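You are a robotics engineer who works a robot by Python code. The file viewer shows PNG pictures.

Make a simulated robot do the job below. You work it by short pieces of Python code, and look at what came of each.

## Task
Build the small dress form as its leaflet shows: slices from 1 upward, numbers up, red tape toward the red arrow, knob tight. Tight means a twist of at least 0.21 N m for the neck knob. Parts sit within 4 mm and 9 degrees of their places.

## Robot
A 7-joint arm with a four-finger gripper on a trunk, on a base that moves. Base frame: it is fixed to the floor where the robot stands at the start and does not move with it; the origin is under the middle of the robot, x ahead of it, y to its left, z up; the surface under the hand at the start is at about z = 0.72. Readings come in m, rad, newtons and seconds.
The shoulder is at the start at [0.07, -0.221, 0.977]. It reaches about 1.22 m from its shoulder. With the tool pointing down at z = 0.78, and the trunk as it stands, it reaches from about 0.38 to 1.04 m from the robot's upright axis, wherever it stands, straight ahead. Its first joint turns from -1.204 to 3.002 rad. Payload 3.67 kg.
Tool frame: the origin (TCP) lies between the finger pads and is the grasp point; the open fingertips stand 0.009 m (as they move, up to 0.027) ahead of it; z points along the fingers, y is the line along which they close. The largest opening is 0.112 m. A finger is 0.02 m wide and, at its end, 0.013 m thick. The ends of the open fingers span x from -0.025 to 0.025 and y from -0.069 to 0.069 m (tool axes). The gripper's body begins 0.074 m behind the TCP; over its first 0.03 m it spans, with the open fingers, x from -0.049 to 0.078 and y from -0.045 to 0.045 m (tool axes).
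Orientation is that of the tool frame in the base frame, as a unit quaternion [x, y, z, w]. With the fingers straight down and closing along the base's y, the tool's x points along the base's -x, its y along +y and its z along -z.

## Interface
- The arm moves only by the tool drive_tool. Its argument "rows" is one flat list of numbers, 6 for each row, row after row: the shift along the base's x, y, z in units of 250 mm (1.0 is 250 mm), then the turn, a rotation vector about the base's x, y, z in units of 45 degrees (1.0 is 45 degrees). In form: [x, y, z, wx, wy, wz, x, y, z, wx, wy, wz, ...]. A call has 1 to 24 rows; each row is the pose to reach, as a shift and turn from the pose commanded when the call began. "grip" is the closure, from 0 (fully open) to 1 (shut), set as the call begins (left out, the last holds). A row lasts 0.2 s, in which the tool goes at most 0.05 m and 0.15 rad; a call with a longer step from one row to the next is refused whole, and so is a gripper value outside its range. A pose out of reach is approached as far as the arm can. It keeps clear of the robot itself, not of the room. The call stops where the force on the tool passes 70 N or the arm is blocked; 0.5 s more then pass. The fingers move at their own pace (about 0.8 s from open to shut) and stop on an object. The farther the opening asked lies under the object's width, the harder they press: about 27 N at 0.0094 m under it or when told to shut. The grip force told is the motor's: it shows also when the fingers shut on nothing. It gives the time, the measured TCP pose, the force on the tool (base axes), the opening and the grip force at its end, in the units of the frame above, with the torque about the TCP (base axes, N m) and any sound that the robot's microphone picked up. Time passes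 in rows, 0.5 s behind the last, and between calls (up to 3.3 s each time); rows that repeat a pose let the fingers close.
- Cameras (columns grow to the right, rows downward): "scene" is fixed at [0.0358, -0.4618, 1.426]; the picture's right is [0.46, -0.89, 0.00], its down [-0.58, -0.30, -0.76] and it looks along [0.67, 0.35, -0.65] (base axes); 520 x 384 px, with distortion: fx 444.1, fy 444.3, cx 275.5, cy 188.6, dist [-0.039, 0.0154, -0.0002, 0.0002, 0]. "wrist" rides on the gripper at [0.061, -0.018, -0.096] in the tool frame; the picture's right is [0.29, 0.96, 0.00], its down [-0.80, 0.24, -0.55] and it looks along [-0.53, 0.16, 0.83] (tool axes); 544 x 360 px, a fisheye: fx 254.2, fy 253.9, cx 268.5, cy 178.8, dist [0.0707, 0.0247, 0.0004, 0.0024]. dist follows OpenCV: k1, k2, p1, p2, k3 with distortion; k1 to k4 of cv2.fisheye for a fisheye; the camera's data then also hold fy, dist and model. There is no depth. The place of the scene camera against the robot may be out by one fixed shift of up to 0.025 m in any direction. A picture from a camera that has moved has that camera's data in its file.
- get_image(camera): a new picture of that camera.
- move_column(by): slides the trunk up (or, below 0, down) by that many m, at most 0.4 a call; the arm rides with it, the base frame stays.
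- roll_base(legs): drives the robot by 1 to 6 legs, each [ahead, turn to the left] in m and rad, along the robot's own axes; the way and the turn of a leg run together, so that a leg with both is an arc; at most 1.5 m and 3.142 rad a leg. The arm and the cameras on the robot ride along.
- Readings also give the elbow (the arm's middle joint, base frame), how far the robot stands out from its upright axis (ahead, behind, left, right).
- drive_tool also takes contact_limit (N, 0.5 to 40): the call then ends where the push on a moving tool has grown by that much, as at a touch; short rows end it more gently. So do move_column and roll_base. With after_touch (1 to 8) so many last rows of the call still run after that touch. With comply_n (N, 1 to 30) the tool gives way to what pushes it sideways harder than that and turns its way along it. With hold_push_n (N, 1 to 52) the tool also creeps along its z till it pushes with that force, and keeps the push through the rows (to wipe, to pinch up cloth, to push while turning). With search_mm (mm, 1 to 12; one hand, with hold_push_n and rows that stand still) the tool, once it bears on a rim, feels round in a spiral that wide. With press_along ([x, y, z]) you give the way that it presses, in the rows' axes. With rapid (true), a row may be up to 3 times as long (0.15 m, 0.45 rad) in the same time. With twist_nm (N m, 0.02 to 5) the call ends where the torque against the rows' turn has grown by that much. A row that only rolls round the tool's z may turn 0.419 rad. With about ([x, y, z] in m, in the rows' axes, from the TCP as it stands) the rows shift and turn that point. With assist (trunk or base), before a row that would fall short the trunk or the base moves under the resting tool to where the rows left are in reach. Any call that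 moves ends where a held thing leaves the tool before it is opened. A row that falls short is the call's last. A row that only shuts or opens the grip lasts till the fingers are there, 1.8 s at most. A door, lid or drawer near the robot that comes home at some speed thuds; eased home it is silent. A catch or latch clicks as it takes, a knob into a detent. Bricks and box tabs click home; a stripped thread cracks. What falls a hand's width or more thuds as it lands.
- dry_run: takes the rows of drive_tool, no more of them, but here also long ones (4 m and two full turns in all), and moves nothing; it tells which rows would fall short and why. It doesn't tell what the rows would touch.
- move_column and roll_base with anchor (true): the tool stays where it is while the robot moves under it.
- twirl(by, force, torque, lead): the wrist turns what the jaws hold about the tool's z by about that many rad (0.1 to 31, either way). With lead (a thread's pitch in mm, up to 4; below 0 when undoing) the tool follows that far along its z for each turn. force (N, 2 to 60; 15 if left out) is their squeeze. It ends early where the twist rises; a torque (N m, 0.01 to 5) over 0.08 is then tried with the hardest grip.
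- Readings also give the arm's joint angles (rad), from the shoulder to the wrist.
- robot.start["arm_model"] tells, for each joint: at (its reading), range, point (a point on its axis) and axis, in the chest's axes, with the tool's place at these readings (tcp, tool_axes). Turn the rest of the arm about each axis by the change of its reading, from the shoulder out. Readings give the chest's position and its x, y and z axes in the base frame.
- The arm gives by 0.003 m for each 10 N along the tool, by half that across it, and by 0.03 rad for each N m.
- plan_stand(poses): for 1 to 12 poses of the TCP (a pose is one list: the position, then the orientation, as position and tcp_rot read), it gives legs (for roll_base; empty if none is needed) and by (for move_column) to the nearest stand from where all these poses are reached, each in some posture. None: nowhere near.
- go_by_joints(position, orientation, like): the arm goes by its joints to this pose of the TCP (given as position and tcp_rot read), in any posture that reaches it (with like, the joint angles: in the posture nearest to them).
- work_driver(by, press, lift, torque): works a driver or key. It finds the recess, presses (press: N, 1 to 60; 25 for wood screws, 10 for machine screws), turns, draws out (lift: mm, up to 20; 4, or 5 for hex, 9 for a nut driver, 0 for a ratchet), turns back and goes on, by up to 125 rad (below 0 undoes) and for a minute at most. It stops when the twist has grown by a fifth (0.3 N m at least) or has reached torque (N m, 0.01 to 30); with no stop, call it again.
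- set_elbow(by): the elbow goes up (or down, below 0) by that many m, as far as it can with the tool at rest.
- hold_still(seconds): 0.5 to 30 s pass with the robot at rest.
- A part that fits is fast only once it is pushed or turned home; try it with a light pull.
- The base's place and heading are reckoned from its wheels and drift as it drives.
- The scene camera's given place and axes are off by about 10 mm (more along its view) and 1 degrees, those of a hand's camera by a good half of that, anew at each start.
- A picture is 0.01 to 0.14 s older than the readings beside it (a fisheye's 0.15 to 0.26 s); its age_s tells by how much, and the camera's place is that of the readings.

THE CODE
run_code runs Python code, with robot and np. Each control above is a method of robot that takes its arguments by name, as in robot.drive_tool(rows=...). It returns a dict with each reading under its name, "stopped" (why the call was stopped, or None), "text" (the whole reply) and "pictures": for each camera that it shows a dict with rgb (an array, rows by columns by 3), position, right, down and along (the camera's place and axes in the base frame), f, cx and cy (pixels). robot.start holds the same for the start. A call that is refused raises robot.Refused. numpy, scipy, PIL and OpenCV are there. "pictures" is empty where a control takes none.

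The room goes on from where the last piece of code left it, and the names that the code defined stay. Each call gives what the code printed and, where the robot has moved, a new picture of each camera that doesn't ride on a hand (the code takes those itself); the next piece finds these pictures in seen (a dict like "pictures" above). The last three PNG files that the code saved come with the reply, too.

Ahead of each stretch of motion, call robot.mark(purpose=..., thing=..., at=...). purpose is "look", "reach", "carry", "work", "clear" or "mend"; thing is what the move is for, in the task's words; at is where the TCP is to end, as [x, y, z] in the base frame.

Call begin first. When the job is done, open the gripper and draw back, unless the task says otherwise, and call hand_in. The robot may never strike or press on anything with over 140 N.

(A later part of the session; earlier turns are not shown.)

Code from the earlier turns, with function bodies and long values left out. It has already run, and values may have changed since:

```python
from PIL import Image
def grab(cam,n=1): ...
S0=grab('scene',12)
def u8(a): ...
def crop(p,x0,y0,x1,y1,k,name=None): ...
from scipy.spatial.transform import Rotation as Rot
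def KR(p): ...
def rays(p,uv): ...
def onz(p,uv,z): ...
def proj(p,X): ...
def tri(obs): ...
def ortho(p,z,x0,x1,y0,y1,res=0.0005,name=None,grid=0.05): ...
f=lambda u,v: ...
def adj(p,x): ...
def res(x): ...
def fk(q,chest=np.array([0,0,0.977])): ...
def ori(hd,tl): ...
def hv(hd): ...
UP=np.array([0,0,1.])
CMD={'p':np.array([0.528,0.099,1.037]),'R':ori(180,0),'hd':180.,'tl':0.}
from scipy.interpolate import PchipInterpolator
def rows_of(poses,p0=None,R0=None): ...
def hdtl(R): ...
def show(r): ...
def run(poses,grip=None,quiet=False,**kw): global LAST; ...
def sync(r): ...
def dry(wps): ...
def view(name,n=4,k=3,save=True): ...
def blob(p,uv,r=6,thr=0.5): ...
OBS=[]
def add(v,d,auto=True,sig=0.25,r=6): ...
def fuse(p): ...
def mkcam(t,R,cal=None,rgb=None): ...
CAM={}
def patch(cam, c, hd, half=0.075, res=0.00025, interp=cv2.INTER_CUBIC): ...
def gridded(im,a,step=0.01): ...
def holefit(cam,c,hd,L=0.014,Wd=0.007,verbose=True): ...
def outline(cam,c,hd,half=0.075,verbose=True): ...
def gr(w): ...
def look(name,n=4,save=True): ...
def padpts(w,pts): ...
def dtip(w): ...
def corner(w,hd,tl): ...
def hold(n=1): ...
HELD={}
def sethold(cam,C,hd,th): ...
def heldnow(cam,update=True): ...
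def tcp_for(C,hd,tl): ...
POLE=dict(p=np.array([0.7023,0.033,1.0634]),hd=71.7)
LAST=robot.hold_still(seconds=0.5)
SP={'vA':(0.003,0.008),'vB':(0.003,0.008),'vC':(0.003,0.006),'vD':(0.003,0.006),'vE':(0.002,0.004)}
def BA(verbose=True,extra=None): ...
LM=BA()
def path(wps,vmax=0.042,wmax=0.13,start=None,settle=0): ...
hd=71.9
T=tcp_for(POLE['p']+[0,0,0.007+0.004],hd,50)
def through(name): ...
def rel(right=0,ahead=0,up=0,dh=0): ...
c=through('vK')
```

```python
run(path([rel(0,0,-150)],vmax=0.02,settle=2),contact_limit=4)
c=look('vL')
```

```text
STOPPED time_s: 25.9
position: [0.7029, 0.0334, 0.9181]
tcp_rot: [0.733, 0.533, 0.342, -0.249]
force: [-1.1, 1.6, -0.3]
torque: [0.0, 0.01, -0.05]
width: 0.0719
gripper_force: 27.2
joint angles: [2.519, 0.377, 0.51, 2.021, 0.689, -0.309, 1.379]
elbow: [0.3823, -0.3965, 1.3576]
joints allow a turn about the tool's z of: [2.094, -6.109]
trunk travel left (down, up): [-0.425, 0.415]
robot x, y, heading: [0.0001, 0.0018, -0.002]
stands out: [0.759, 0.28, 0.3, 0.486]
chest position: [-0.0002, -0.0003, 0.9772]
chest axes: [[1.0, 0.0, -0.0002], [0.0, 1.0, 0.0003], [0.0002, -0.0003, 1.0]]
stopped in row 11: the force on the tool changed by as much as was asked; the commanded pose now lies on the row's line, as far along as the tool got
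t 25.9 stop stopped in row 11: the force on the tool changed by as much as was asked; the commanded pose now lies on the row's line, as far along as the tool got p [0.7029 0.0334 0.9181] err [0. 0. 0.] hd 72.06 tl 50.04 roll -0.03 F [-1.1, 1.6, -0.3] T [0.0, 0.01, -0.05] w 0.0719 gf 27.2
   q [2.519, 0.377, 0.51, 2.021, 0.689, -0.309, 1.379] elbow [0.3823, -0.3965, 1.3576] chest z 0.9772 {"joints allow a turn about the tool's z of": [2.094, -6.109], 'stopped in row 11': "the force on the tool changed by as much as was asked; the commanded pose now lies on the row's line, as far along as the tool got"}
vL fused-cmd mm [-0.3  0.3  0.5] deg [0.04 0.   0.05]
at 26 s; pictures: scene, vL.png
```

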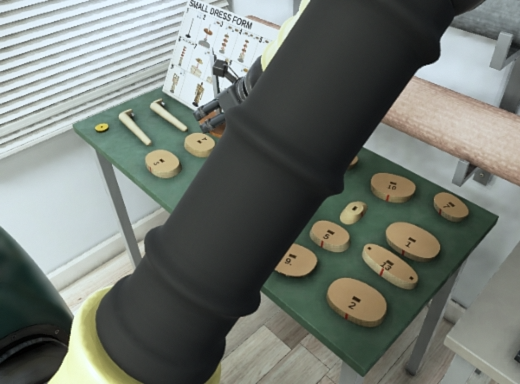

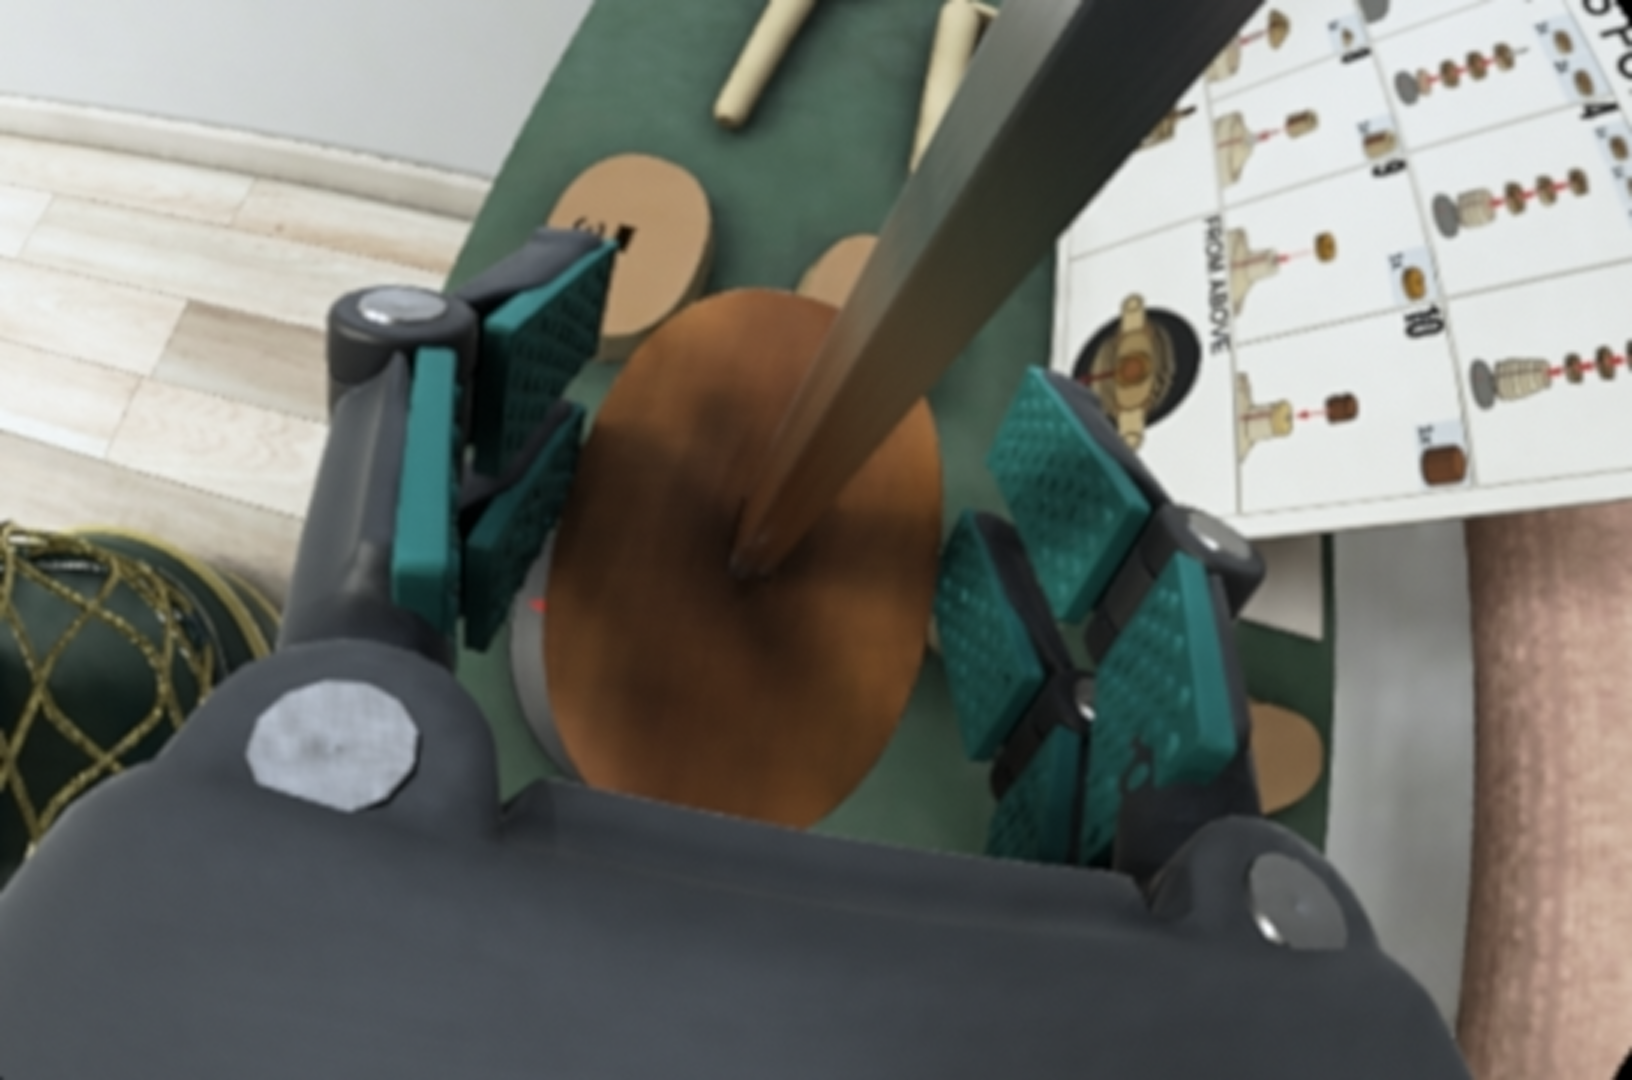

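```python
CMD.update(p=np.array([0.7017,0.0345,0.9181]),hd=72.1,tl=50,R=ori(72.1,50))
def sync(r,ch=None,p0=None):
    pm=np.array(r['position'])
    if ch is None:
        R=Rot.from_quat(r['tcp_rot']).as_matrix(); hd,tl=hdtl(R); hd+=360*round((CMD['hd']-hd)/360); CMD.update(p=pm,R=R,hd=hd,tl=tl); return
    A=np.array([np.r_[w[0],w[1],w[2]] for w in [p0]+list(ch)]); s=np.linspace(0,len(A)-1,4000)
    B=np.array([np.interp(s,np.arange(len(A)),A[:,k]) for k in range(5)]).T; b=B[np.argmin(np.linalg.norm(B[:,:3]-pm,axis=1))]
    CMD.update(p=b[:3],hd=b[3],tl=b[4],R=ori(b[3],b[4]))
def run(poses,grip=None,quiet=False,**kw):
    global LAST
    while poses:
        k=len(poses)
        if k>24: k=int(np.ceil(k/np.ceil(k/24)))
        while k>1 and any(np.linalg.norm(Rot.from_matrix(ori(h,t)@CMD['R'].T).as_rotvec())>3.0 for _,h,t in poses[:k]): k-=1
        ch,poses=poses[:k],poses[k:]; p0=(CMD['p'].copy(),CMD['hd'],CMD['tl'])
        a=dict(rows=rows_of(ch),**kw)
        if grip is not None: a['grip']=float(grip)
        r=robot.drive_tool(**a); LAST=r
        p,hd,tl=ch[-1]; CMD.update(p=np.array(p,float),R=ori(hd,tl),hd=hd,tl=tl)
        if r['stopped']: sync(r,ch,p0); break
    if not quiet: show(r)
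    return r
def show(r):
    R=Rot.from_quat(r['tcp_rot']).as_matrix(); hd,tl=hdtl(R)
    print('t',r['time_s'],'stop',r['stopped'],'p',np.array(r['position']),'err',np.round((np.array(r['position'])-CMD['p'])*1000,1),'hd %.2f tl %.2f roll %.2f'%(hd,tl,np.degrees(R[2,1])),'F',r['force'],'T',r['torque'],'w',r['width'],'gf',r['gripper_force'])
    print('   q',r['joint angles'],'elb',r['elbow'],'ch',r['chest position'][2],{k:v for k,v in r.items() if k not in robot.start and not k.startswith('stopped')})
run(path([(np.array([0.7013,0.0351,0.91]),72.1,50),(np.array([0.7013,0.0351,0.815]),72.1,50)],vmax=0.015,settle=2),comply_n=2)
print(LAST['text']); c=look('vM')
```

```text
t 28.2 stop None p [0.703  0.0329 0.8155] err [ 1.7 -2.2  0.5] hd 72.06 tl 50.04 roll -0.03 F [-0.5, 0.0, -0.2] T [0.0, 0.05, -0.01] w 0.0719 gf 26.8
   q [2.293, 0.459, 0.597, 2.035, 0.67, -0.148, 1.234] elb [0.4463, -0.4355, 1.2697] ch 0.9772 {'mean force': [-1.01, 0.45, -0.84], "joints allow a turn about the tool's z of": [2.269, -6.109]}
time_s: 28.2
position: [0.703, 0.0329, 0.8155]
tcp_rot: [0.733, 0.533, 0.342, -0.249]
force: [-0.5, 0.0, -0.2]
mean force: [-1.01, 0.45, -0.84]
torque: [0.0, 0.05, -0.01]
width: 0.0719
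gripper_force: 26.8
joint angles: [2.293, 0.459, 0.597, 2.035, 0.67, -0.148, 1.234]
elbow: [0.4463, -0.4355, 1.2697]
joints allow a turn about the tool's z of: [2.269, -6.109]
trunk travel left (down, up): [-0.425, 0.415]
robot x, y, heading: [0.0001, 0.0018, -0.002]
stands out: [0.759, 0.28, 0.3, 0.526]
chest position: [-0.0003, -0.0003, 0.9772]
chest axes: [[1.0, 0.0, -0.0001], [0.0, 1.0, 0.0003], [0.0001, -0.0003, 1.0]]
vM fused-cmd mm [ 2.  -2.4  0.7] deg [ 0.04  0.03 -0.  ]
at 28 s; pictures: scene, vM.png
```

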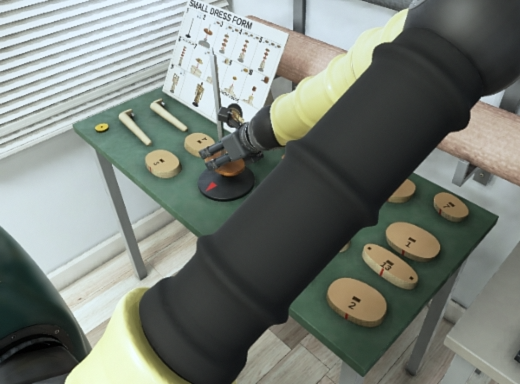

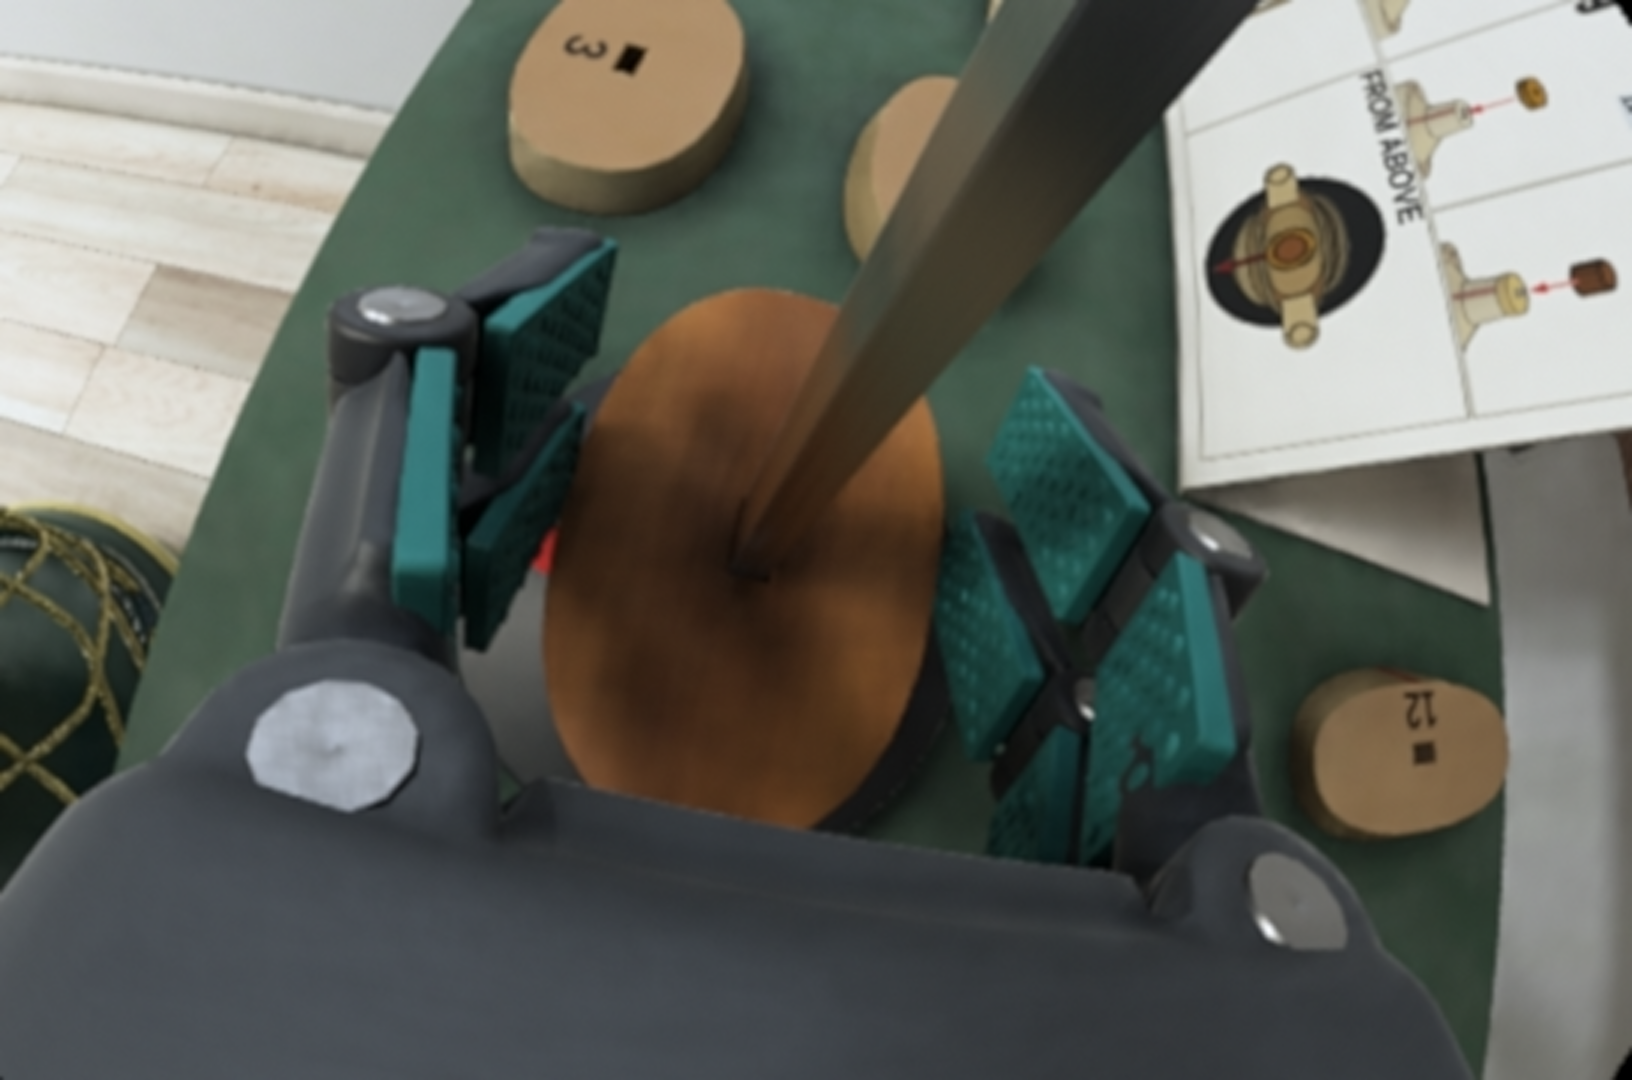

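```python
CMD['p']=CAM['vM']['t']-np.array([0.0009,-0.0006,0.0004])
run(path([rel(0,0,-20)],vmax=0.003),contact_limit=3)
c=look('vN',save=False); print('plate top',c['t']+c['Rtool']@HELD['H'])
```

```text
t 29.9 stop stopped in row 6: the force on the tool changed by as much as was asked; the commanded pose now lies on the row's line, as far along as the tool got p [0.7019 0.0335 0.8055] err [-0.5  0.2  0. ] hd 72.16 tl 50.14 roll -0.08 F [-1.1, 0.8, 1.0] T [0.04, 0.06, 0.02] w 0.0719 gf 26.7
   q [2.267, 0.469, 0.609, 2.035, 0.665, -0.134, 1.22] elb [0.454, -0.4371, 1.2583] ch 0.9771 {"joints allow a turn about the tool's z of": [2.269, -6.109]}
vN fused-cmd mm [ 0.1 -0.2 -0.4] deg [0.15 0.04 0.09]
plate top [0.702  0.0342 0.7772]
at 30 s; pictures: scene
```

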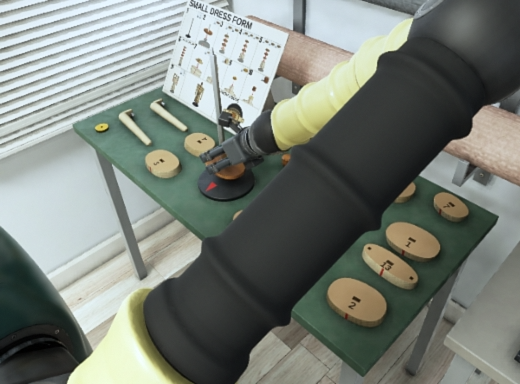

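```python
SC=CAM['S']; ZS=0.7367
PARTS={}
hds={'1':78,'2':88,'3':72,'4':-105,'5':84,'6':66,'7':62,'8':78,'9':90,'10':92,'11':65,'12':-5,'13':72}
for n,h in hds.items():
    uv=[o[2] for o in OBS if o[0]=='S' and o[1]==n][0]; C=onz(SC,uv,ZS)[0]; print(n,end=' '); PARTS[n]=list(holefit(SC,C,h))
ortho(SC,ZS,0.35,1.05,-0.7,0.1,0.0006,'a.png');
Image.fromarray(u8(crop(S0,400,200,520,384,6))).save('b.png')
for z in (0.7,0.75,0.8): print(z,onz(SC,[(444.5,339),(519,255),(515,355)],z))
```

```text
1 hole [ 0.7002 -0.4207  0.7367] hd 75.86 L 14.68 W 7.19 blur 1.28 rms 5.7
2 hole [ 0.5103 -0.3661  0.7367] hd 80.77 L 14.58 W 7.19 blur 1.29 rms 3.4
3 hole [0.6838 0.2145 0.7367] hd 65.23 L 13.97 W 4.82 blur 2.30 rms 5.1
4 hole [0.7951 0.1748 0.7367] hd -119.19 L 13.91 W 3.98 blur 2.85 rms 5.5
5 hole [ 0.6451 -0.2614  0.7367] hd 78.83 L 14.70 W 7.24 blur 1.44 rms 4.4
6 hole [ 0.5963 -0.0908  0.7367] hd 65.07 L 14.67 W 7.02 blur 1.77 rms 6.0
7 hole [ 0.8459 -0.474   0.7367] hd 52.96 L 14.99 W 7.25 blur 1.68 rms 5.7
8 hole [ 0.9068 -0.1846  0.7367] hd 71.29 L 14.31 W 7.99 blur 2.33 rms 5.3
9 hole [ 0.5504 -0.2175  0.7367] hd 90.00 L 14.33 W 6.62 blur 1.39 rms 3.7
10 hole [ 0.8584 -0.3354  0.7367] hd 91.04 L 14.60 W 7.81 blur 1.57 rms 5.8
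11 hole [ 0.7034 -0.1451  0.7367] hd 64.43 L 14.64 W 7.10 blur 1.73 rms 3.2
12 hole [ 0.9483 -0.0484  0.7367] hd 5.71 L 12.24 W 3.51 blur 2.44 rms 2.5
13 hole [ 0.6204 -0.3967  0.7367] hd 70.87 L 14.32 W 7.10 blur 1.32 rms 7.1
0.7 [[ 0.5257 -0.5318  0.7   ]
 [ 0.7934 -0.6343  0.7   ]
 [ 0.549  -0.6485  0.7   ]]
0.75 [[ 0.4912 -0.5265  0.75  ]
 [ 0.7404 -0.622   0.75  ]
 [ 0.5128 -0.6353  0.75  ]]
0.8 [[ 0.4566 -0.5213  0.8   ]
 [ 0.6874 -0.6097  0.8   ]
 [ 0.4766 -0.622   0.8   ]]
at 30 s; pictures: a.png, b.png
```

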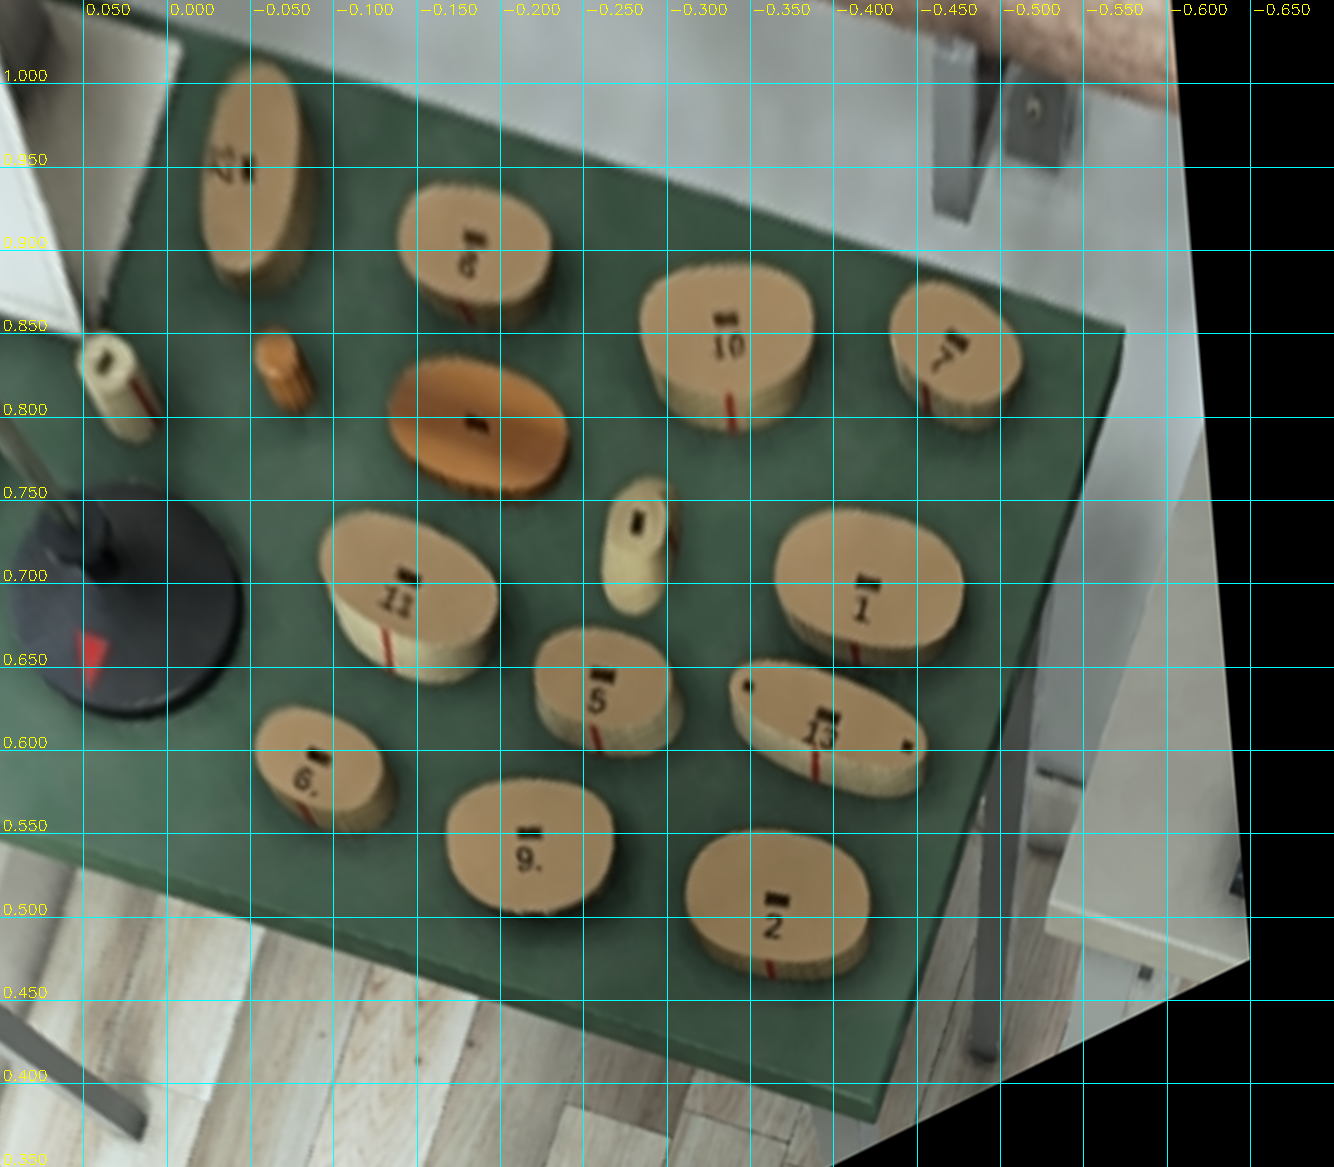

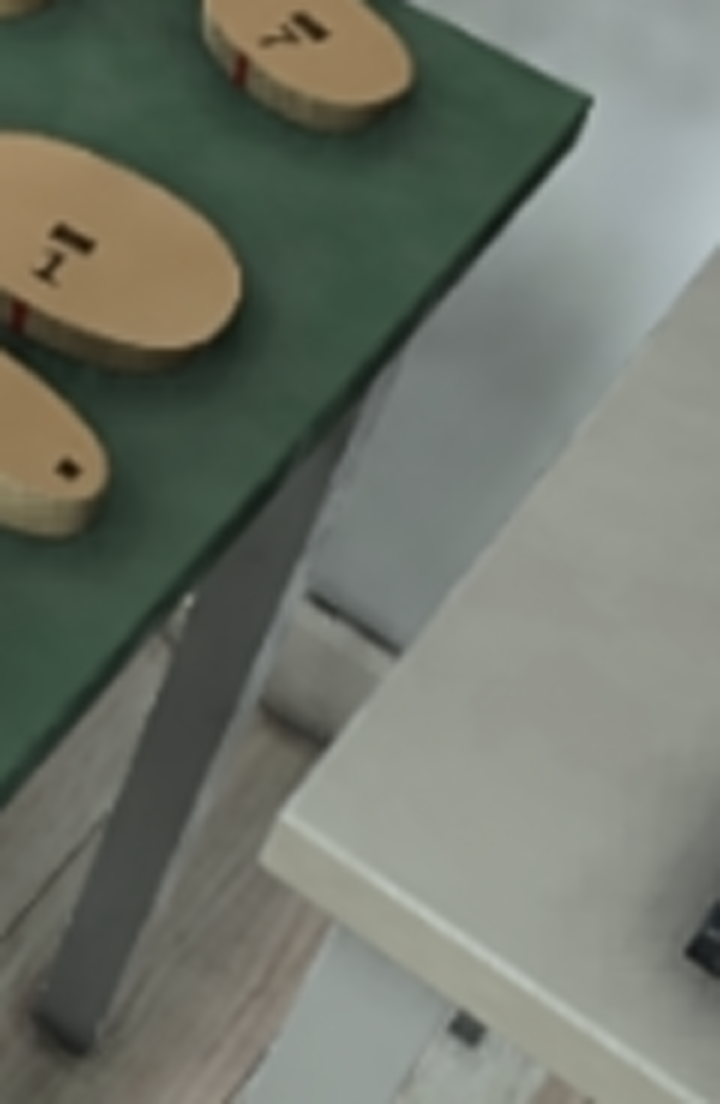

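```python
robot.mark(purpose='clear',thing='wooden base plate',at=[0.68,-0.04,0.86])
run(hold(1),grip=gr(0.098),quiet=True)
robot.mark(purpose='reach',thing='slice 1',at=[0.70,-0.42,0.756])
run(path([rel(0,-60,35),(np.array([0.68,-0.20,0.90]),74,38),(np.array([0.675,-0.41,0.93]),76,15)],settle=1))
c=look('v1a')
```

```text
t 33.9 stop None p [ 0.6732 -0.4082  0.9284] err [-1.8  1.8 -1.6] hd 75.82 tl 15.31 roll -0.02 F [-0.5, 0.7, -0.6] T [-0.03, -0.02, 0.0] w 0.0983 gf 0.0
   q [2.765, 0.258, -0.279, 1.852, 0.175, -0.892, 1.349] elb [0.2886, -0.3662, 1.4285] ch 0.977 {"joints allow a turn about the tool's z of": [2.269, -5.236]}
v1a fused-cmd mm [-0.8  1.  -0.9] deg [ 0.19  0.05 -0.11]
at 34 s; pictures: scene, v1a.png
```

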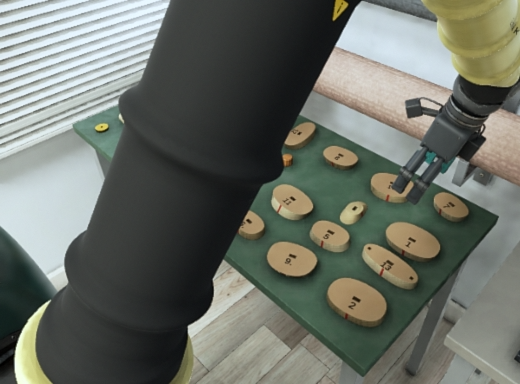

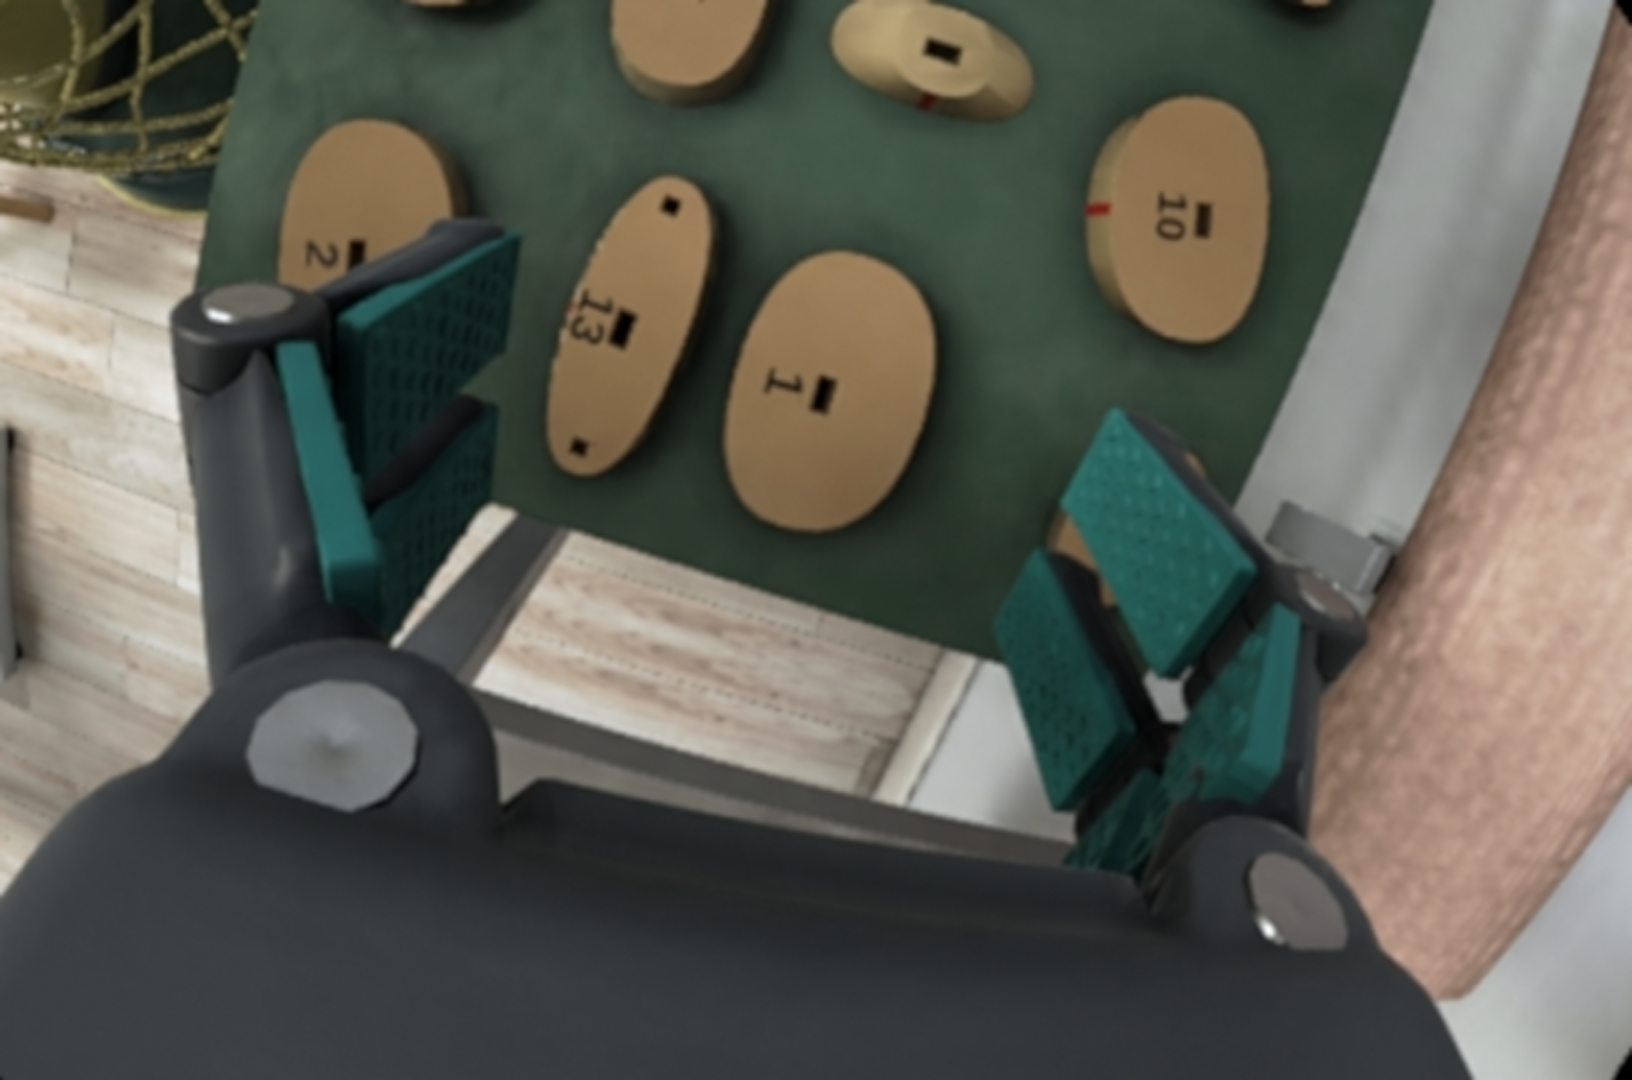

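```python
robot.mark(purpose='look',thing='side table beside slice 1',at=[0.67,-0.45,0.97])
run(path([(np.array([0.665,-0.46,0.97]),76,-18)],settle=1))
c=look('v1b')
```

```text
t 35.8 stop None p [ 0.6661 -0.4585  0.9673] err [ 1.1  1.5 -2.7] hd 76.12 tl -17.61 roll 0.10 F [-0.2, -0.6, -0.1] T [0.01, -0.04, -0.02] w 0.0983 gf 0.0
   q [2.688, -0.103, -0.442, 1.834, -0.04, -0.892, 1.482] elb [0.3295, -0.1843, 1.4279] ch 0.9773 {"joints allow a turn about the tool's z of": [0.698, -5.411]}
v1b fused-cmd mm [ 0.4  0.3 -1.5] deg [ 0.37 -0.17  0.01]
at 36 s; pictures: scene, v1b.png
```

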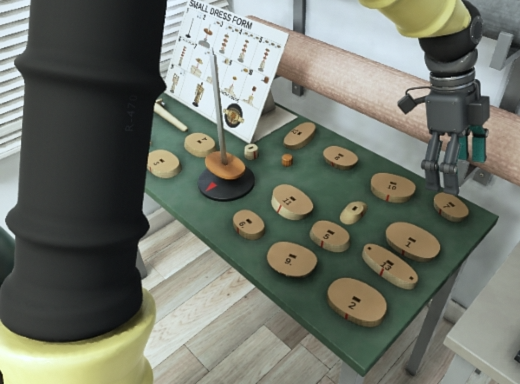

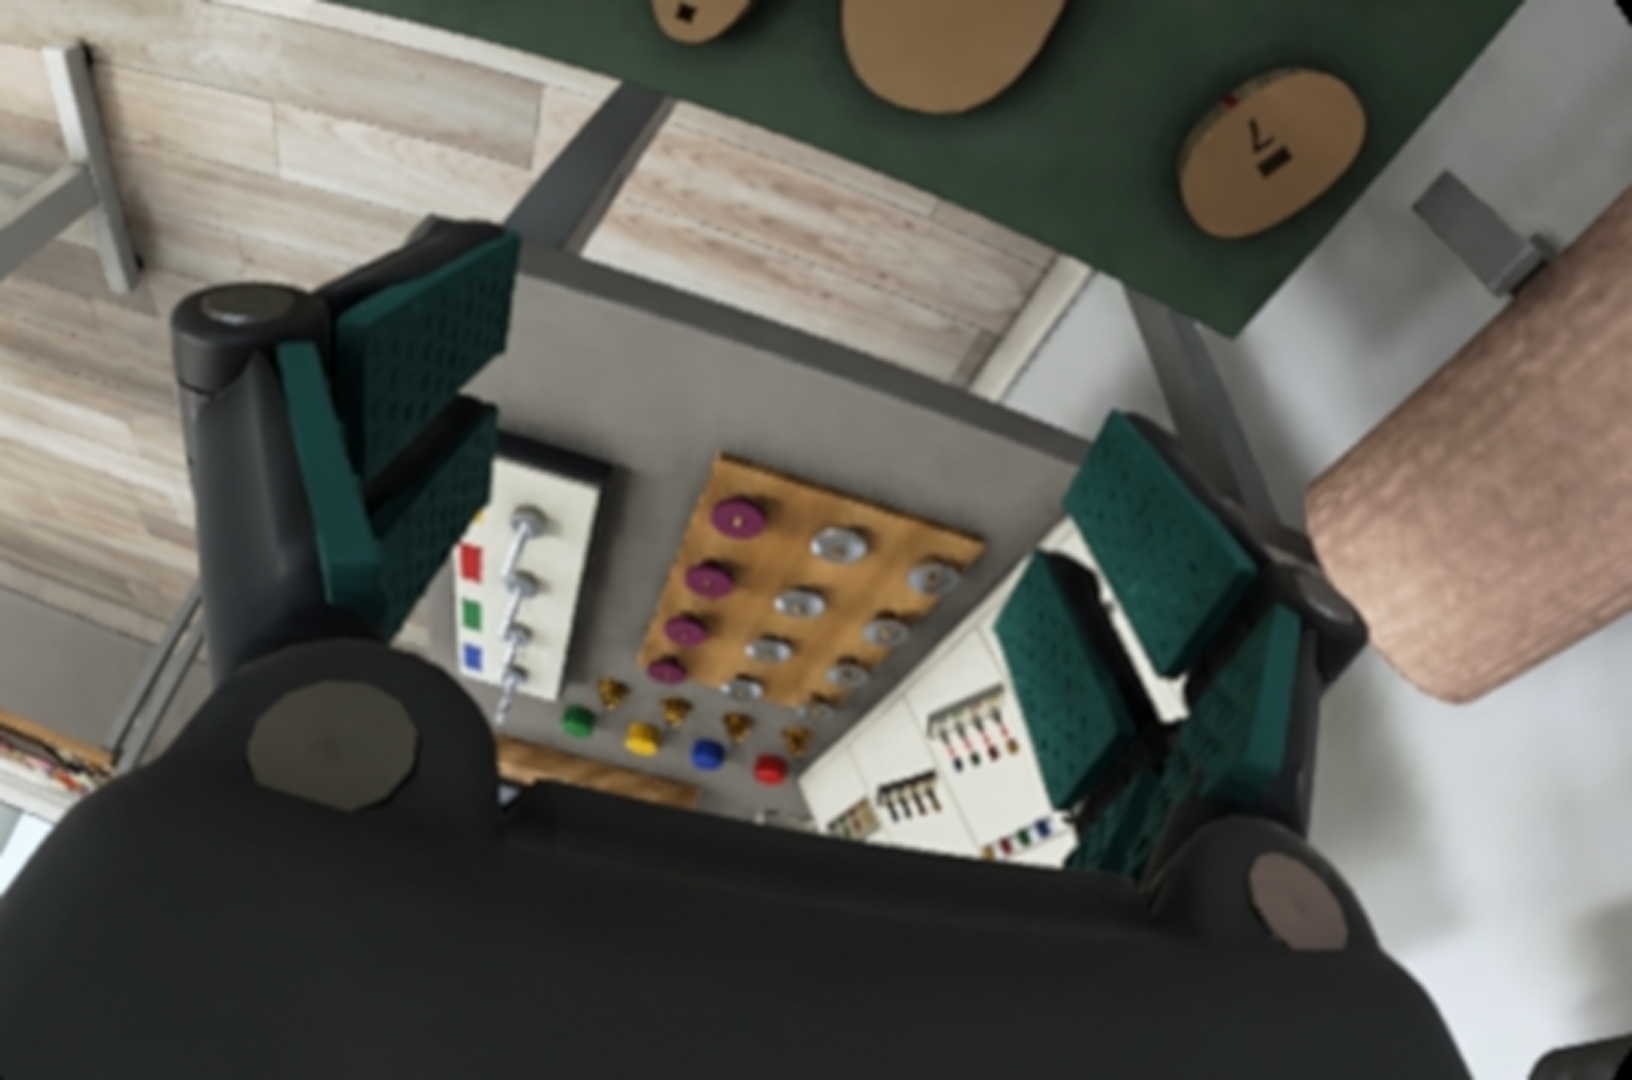

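```python
add('v1a',{'1':(823,395),'13':(622,330),'13L':(670,206),'13R':(579,447),'10':(1203,220),'sh':(943,51)},r=9)
add('v1b',{'7':(1275,161),'13R':(686,12)},r=9)
add('vM',{'3':(630,60),'12':(1423,753)},r=9); add('vM',{'lBR':(1181,491),'lfoot':(1488,604)},False,0.6)
add('v1b',{'tabBR':(1235,336)},False,0.6); add('S',{'tabBR':(1496,650)},False,0.6)
SP['vM']=(0.0006,0.002)
LM=BA(); SC=CAM['S']; ZS=np.mean([LM[k][2] for k in '123456789']); print(ZS)
cb=CAM['v1b']
for z in (0.72,0.74,0.76,0.78): print(z,onz(cb,[f(560,282),f(1050,456)],z)[:,:2].tolist(),onz(SC,[(447,335),(519,242)],z)[:,:2].tolist())
print(onz(cb,[f(1068,520),f(800,775),f(530,520),f(512,675)],0.76))
c=CAM['v1a']
for n,h in (('1',76),('13',70),('10',91)): holefit(c,LM[n],h); outline(c,LM[n],h)
Image.fromarray(gridded(*patch(c,LM['1'],76,0.12,0.0002)[:2])).save('a.png')
```

```text
cost 51.34762140612319 151
cam [-0.003   0.0047 -0.0021  0.0013 -0.0017 -0.005   0.0003 -0.0018 -0.0041] sd [0.0005 0.0003 0.0008 0.002  0.0023 0.0014 0.0019 0.0059 0.0058]
scene [-0.0129  0.005  -0.      0.0046  0.0131 -0.0097] pad [-0.0003  0.0003  0.0006 -0.0011]
v1a [ 0.32 -0.29 -0.   -0.51 -0.54  0.41] rms 0.06
v1b [-0.18  0.31  0.01  0.58  0.26 -0.24] rms 0.11
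vA [ 0.82  0.57 -0.27 -5.15  3.22  5.62] rms 0.26
vB [ 0.67  0.6  -0.17 -4.99  1.34  5.61] rms 0.18
vC [ 1.13  1.23  0.84  4.78 -2.5   0.97] rms 0.23
vD [ 0.4  -0.36 -1.13 -1.98 -0.33 -0.17] rms 0.18
vE [-0.14 -0.58 -0.14 -0.43  0.76 -1.98] rms 0.09
vF [-0.15 -0.17  0.11  0.05  0.06  0.37] rms 0.11
vH [ 0.03 -0.07 -0.15  0.04 -0.12 -0.63] rms 0.23
vM [-0.25  0.34 -0.18  0.8   0.69  0.45] rms 0.35
w0 [ 0.05  0.07  0.13  0.04 -0.34 -0.02] rms 0.3
3 [0.6838 0.2139 0.7379] [0.6 0.8 0.8] 7
4 [0.7952 0.1741 0.7379] [0.7 0.7 0.8] 4
9 [ 0.5495 -0.2183  0.7379] [0.5 0.5 0.8] 3
5 [ 0.6439 -0.2623  0.7379] [0.6 0.6 0.8] 2
neck [0.823  0.0307 0.7456] [0.6 0.6 1. ] 5
2 [ 0.5092 -0.3665  0.7378] [0.6 0.6 0.9] 2
13L [ 0.6373 -0.3495  0.7379] [0.4 0.5 0.8] 3
13R [ 0.6007 -0.445   0.7379] [0.4 0.5 0.8] 3
13 [ 0.6189 -0.3972  0.7379] [0.5 0.5 0.8] 2
1 [ 0.6986 -0.4216  0.7379] [0.5 0.5 0.8] 2
6 [ 0.5954 -0.0917  0.7379] [0.5 0.5 0.8] 4
11 [ 0.7027 -0.1457  0.7379] [0.4 0.4 0.8] 5
plate [ 0.806  -0.1828  0.7281] [0.5 0.5 1.3] 5
8 [ 0.9061 -0.1854  0.7379] [0.8 0.6 0.8] 2
12 [ 0.9487 -0.0491  0.7379] [0.7 0.6 0.8] 6
10 [ 0.8574 -0.3365  0.7379] [0.8 0.6 0.9] 2
7 [ 0.8442 -0.475   0.7379] [0.8 0.7 0.8] 2
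sh [ 0.7396 -0.2822  0.7339] [0.5 0.5 1.2] 3
wash [0.7425 0.4776 0.7294] [1.2 2.2 1.9] 4
lBR [0.8635 0.0588 0.7246] [1.  0.8 1.4] 7
lTR [1.0054 0.0118 0.9851] [3.1 1.4 2. ] 4
arrow [0.6419 0.053  0.7296] [0.6 0.8 1.3] 6
lfoot [ 1.0452 -0.0001  0.7226] [1.5 1.  1.2] 6
lBL [0.995  0.4597 0.7234] [4.1 4.5 4.5] 4
stud [0.7029 0.034  1.0636] [0.7 1.  1.4] 4
tabBR [ 0.8777 -0.5792  0.7143] [2.3 1.7 2.8] 2
0.737871273604419
0.72 [[0.5224609572460579, -0.5840194957819471], [0.7987564840260086, -0.6761999368731]] [[0.5209230620548183, -0.5327009077708614], [0.8098828593554892, -0.6272829908503884]]
0.74 [[0.5316253922617791, -0.5711240823397319], [0.7909663622813436, -0.6576479768378516]] [[0.506814014274899, -0.5305491909090159], [0.7875874368066209, -0.6224517165353958]]
0.76 [[0.5407898272775004, -0.5582286688975167], [0.7831762405366787, -0.6390960168026034]] [[0.4927049664949797, -0.5283974740471702], [0.7652920142577527, -0.6176204422204032]]
0.78 [[0.5499542622932215, -0.5453332554553013], [0.7753861187920137, -0.6205440567673552]] [[0.4785959187150604, -0.5262457571853246], [0.7429965917088845, -0.6127891679054106]]
[[ 0.8074 -0.6866  0.76  ]
 [ 0.6683 -1.0997  0.76  ]
 [ 0.4852 -0.7332  0.76  ]
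 [ 0.41   -0.9529  0.76  ]]
hole [ 0.6985 -0.4215  0.7379] hd 76.12 L 14.17 W 6.61 blur 1.25 rms 4.3
outline [ 0.7019 -0.4226  0.7379] hd 76.22 long 116.0 short 81.3
hole [ 0.619  -0.3971  0.7379] hd 69.34 L 13.92 W 6.77 blur 1.17 rms 4.0
outline [ 0.6201 -0.3978  0.7379] hd 68.91 long 125.4 short 51.1
hole [ 0.8573 -0.3365  0.7379] hd 90.75 L 14.43 W 6.95 blur 1.27 rms 3.1
outline [ 0.8464 -0.3366  0.7379] hd 88.53 long 106.1 short 91.4
at 36 s; pictures: a.png
```

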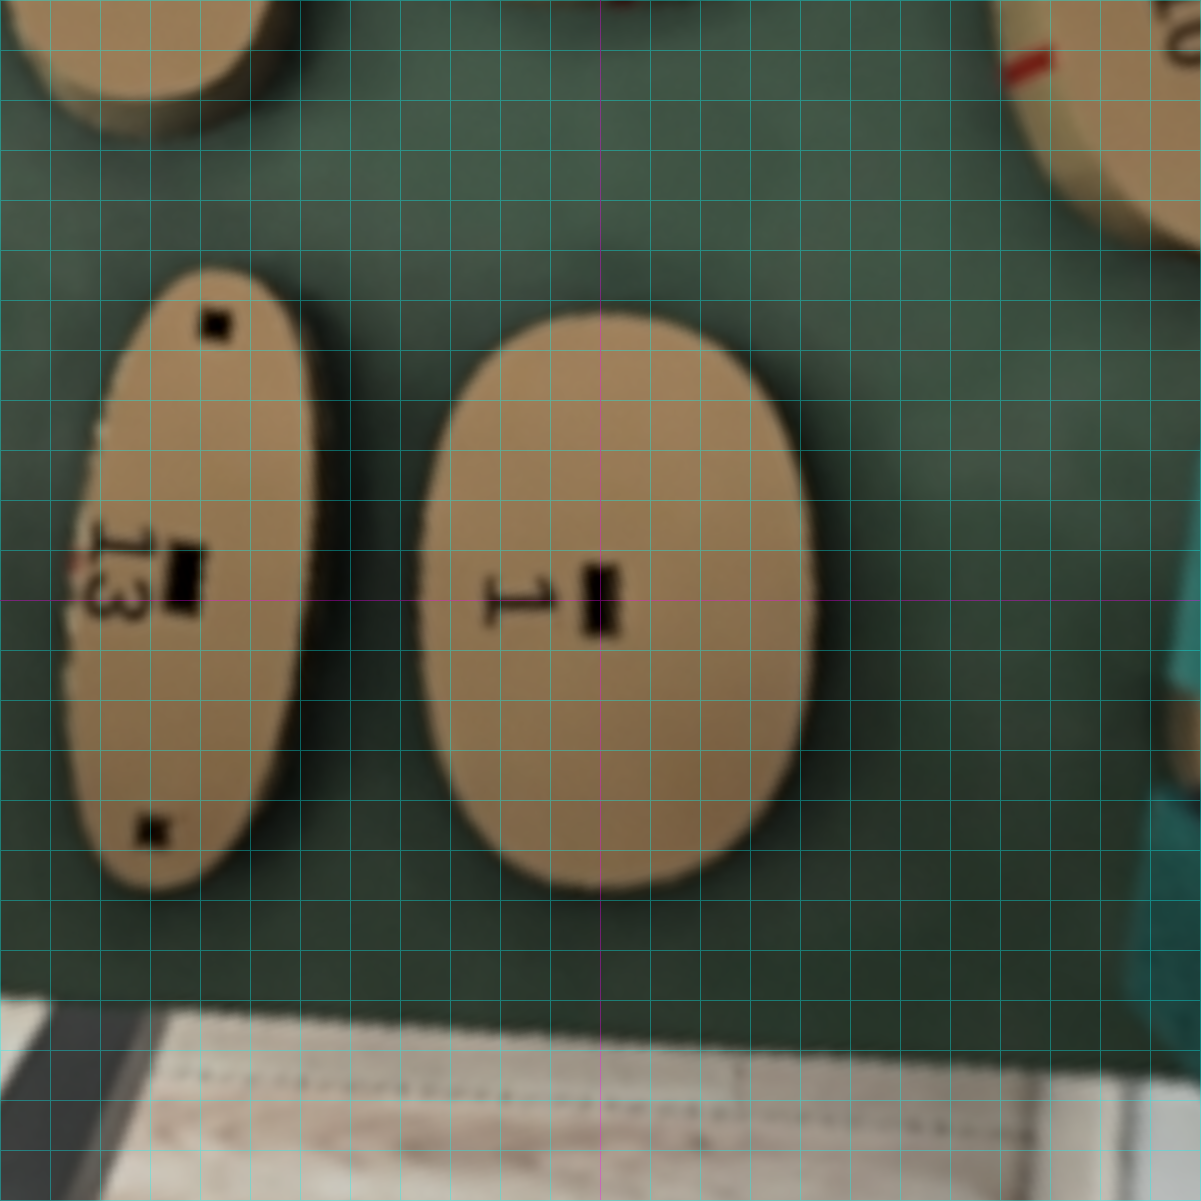

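```python
ZS=0.738
def gpose(C,hd,w,tl=50,zc=0.7222): return np.r_[C[:2],zc]-corner(w,hd,tl)
robot.mark(purpose='reach',thing='slice 1',at=[0.702,-0.422,0.755])
hd=76.2; G=gpose(np.array([0.7019,-0.4226]),hd,0.079)
run(path([(G+[0,0,0.085]-0.012*hv(hd),hd,42),(G+[0,0,0.028],hd,50)],settle=1),grip=gr(0.087))
c=look('v1c'); holefit(c,LM['1'],hd); outline(c,LM['1'],hd);
```

```text
t 38.9 stop None p [ 0.7023 -0.4226  0.7837] err [ 0.3 -0.4  1.2] hd 76.23 tl 50.13 roll -0.08 F [0.1, -0.4, -0.4] T [0.0, 0.01, 0.03] w 0.087 gf 0.1
   q [2.529, 0.813, -0.068, 1.749, 0.318, -0.876, 1.052] elb [0.3023, -0.6008, 1.2503] ch 0.9774 {"joints allow a turn about the tool's z of": [2.443, -4.887]}
v1c fused-cmd mm [ 0.6 -0.7  1. ] deg [0.14 0.08 0.14]
hole [ 0.6999 -0.421   0.7379] hd 75.64 L 14.44 W 7.50 blur 0.69 rms 3.9
outline [ 0.7037 -0.4194  0.7379] hd 76.88 long 110.0 short 79.3
at 39 s; pictures: scene, v1c.png
```

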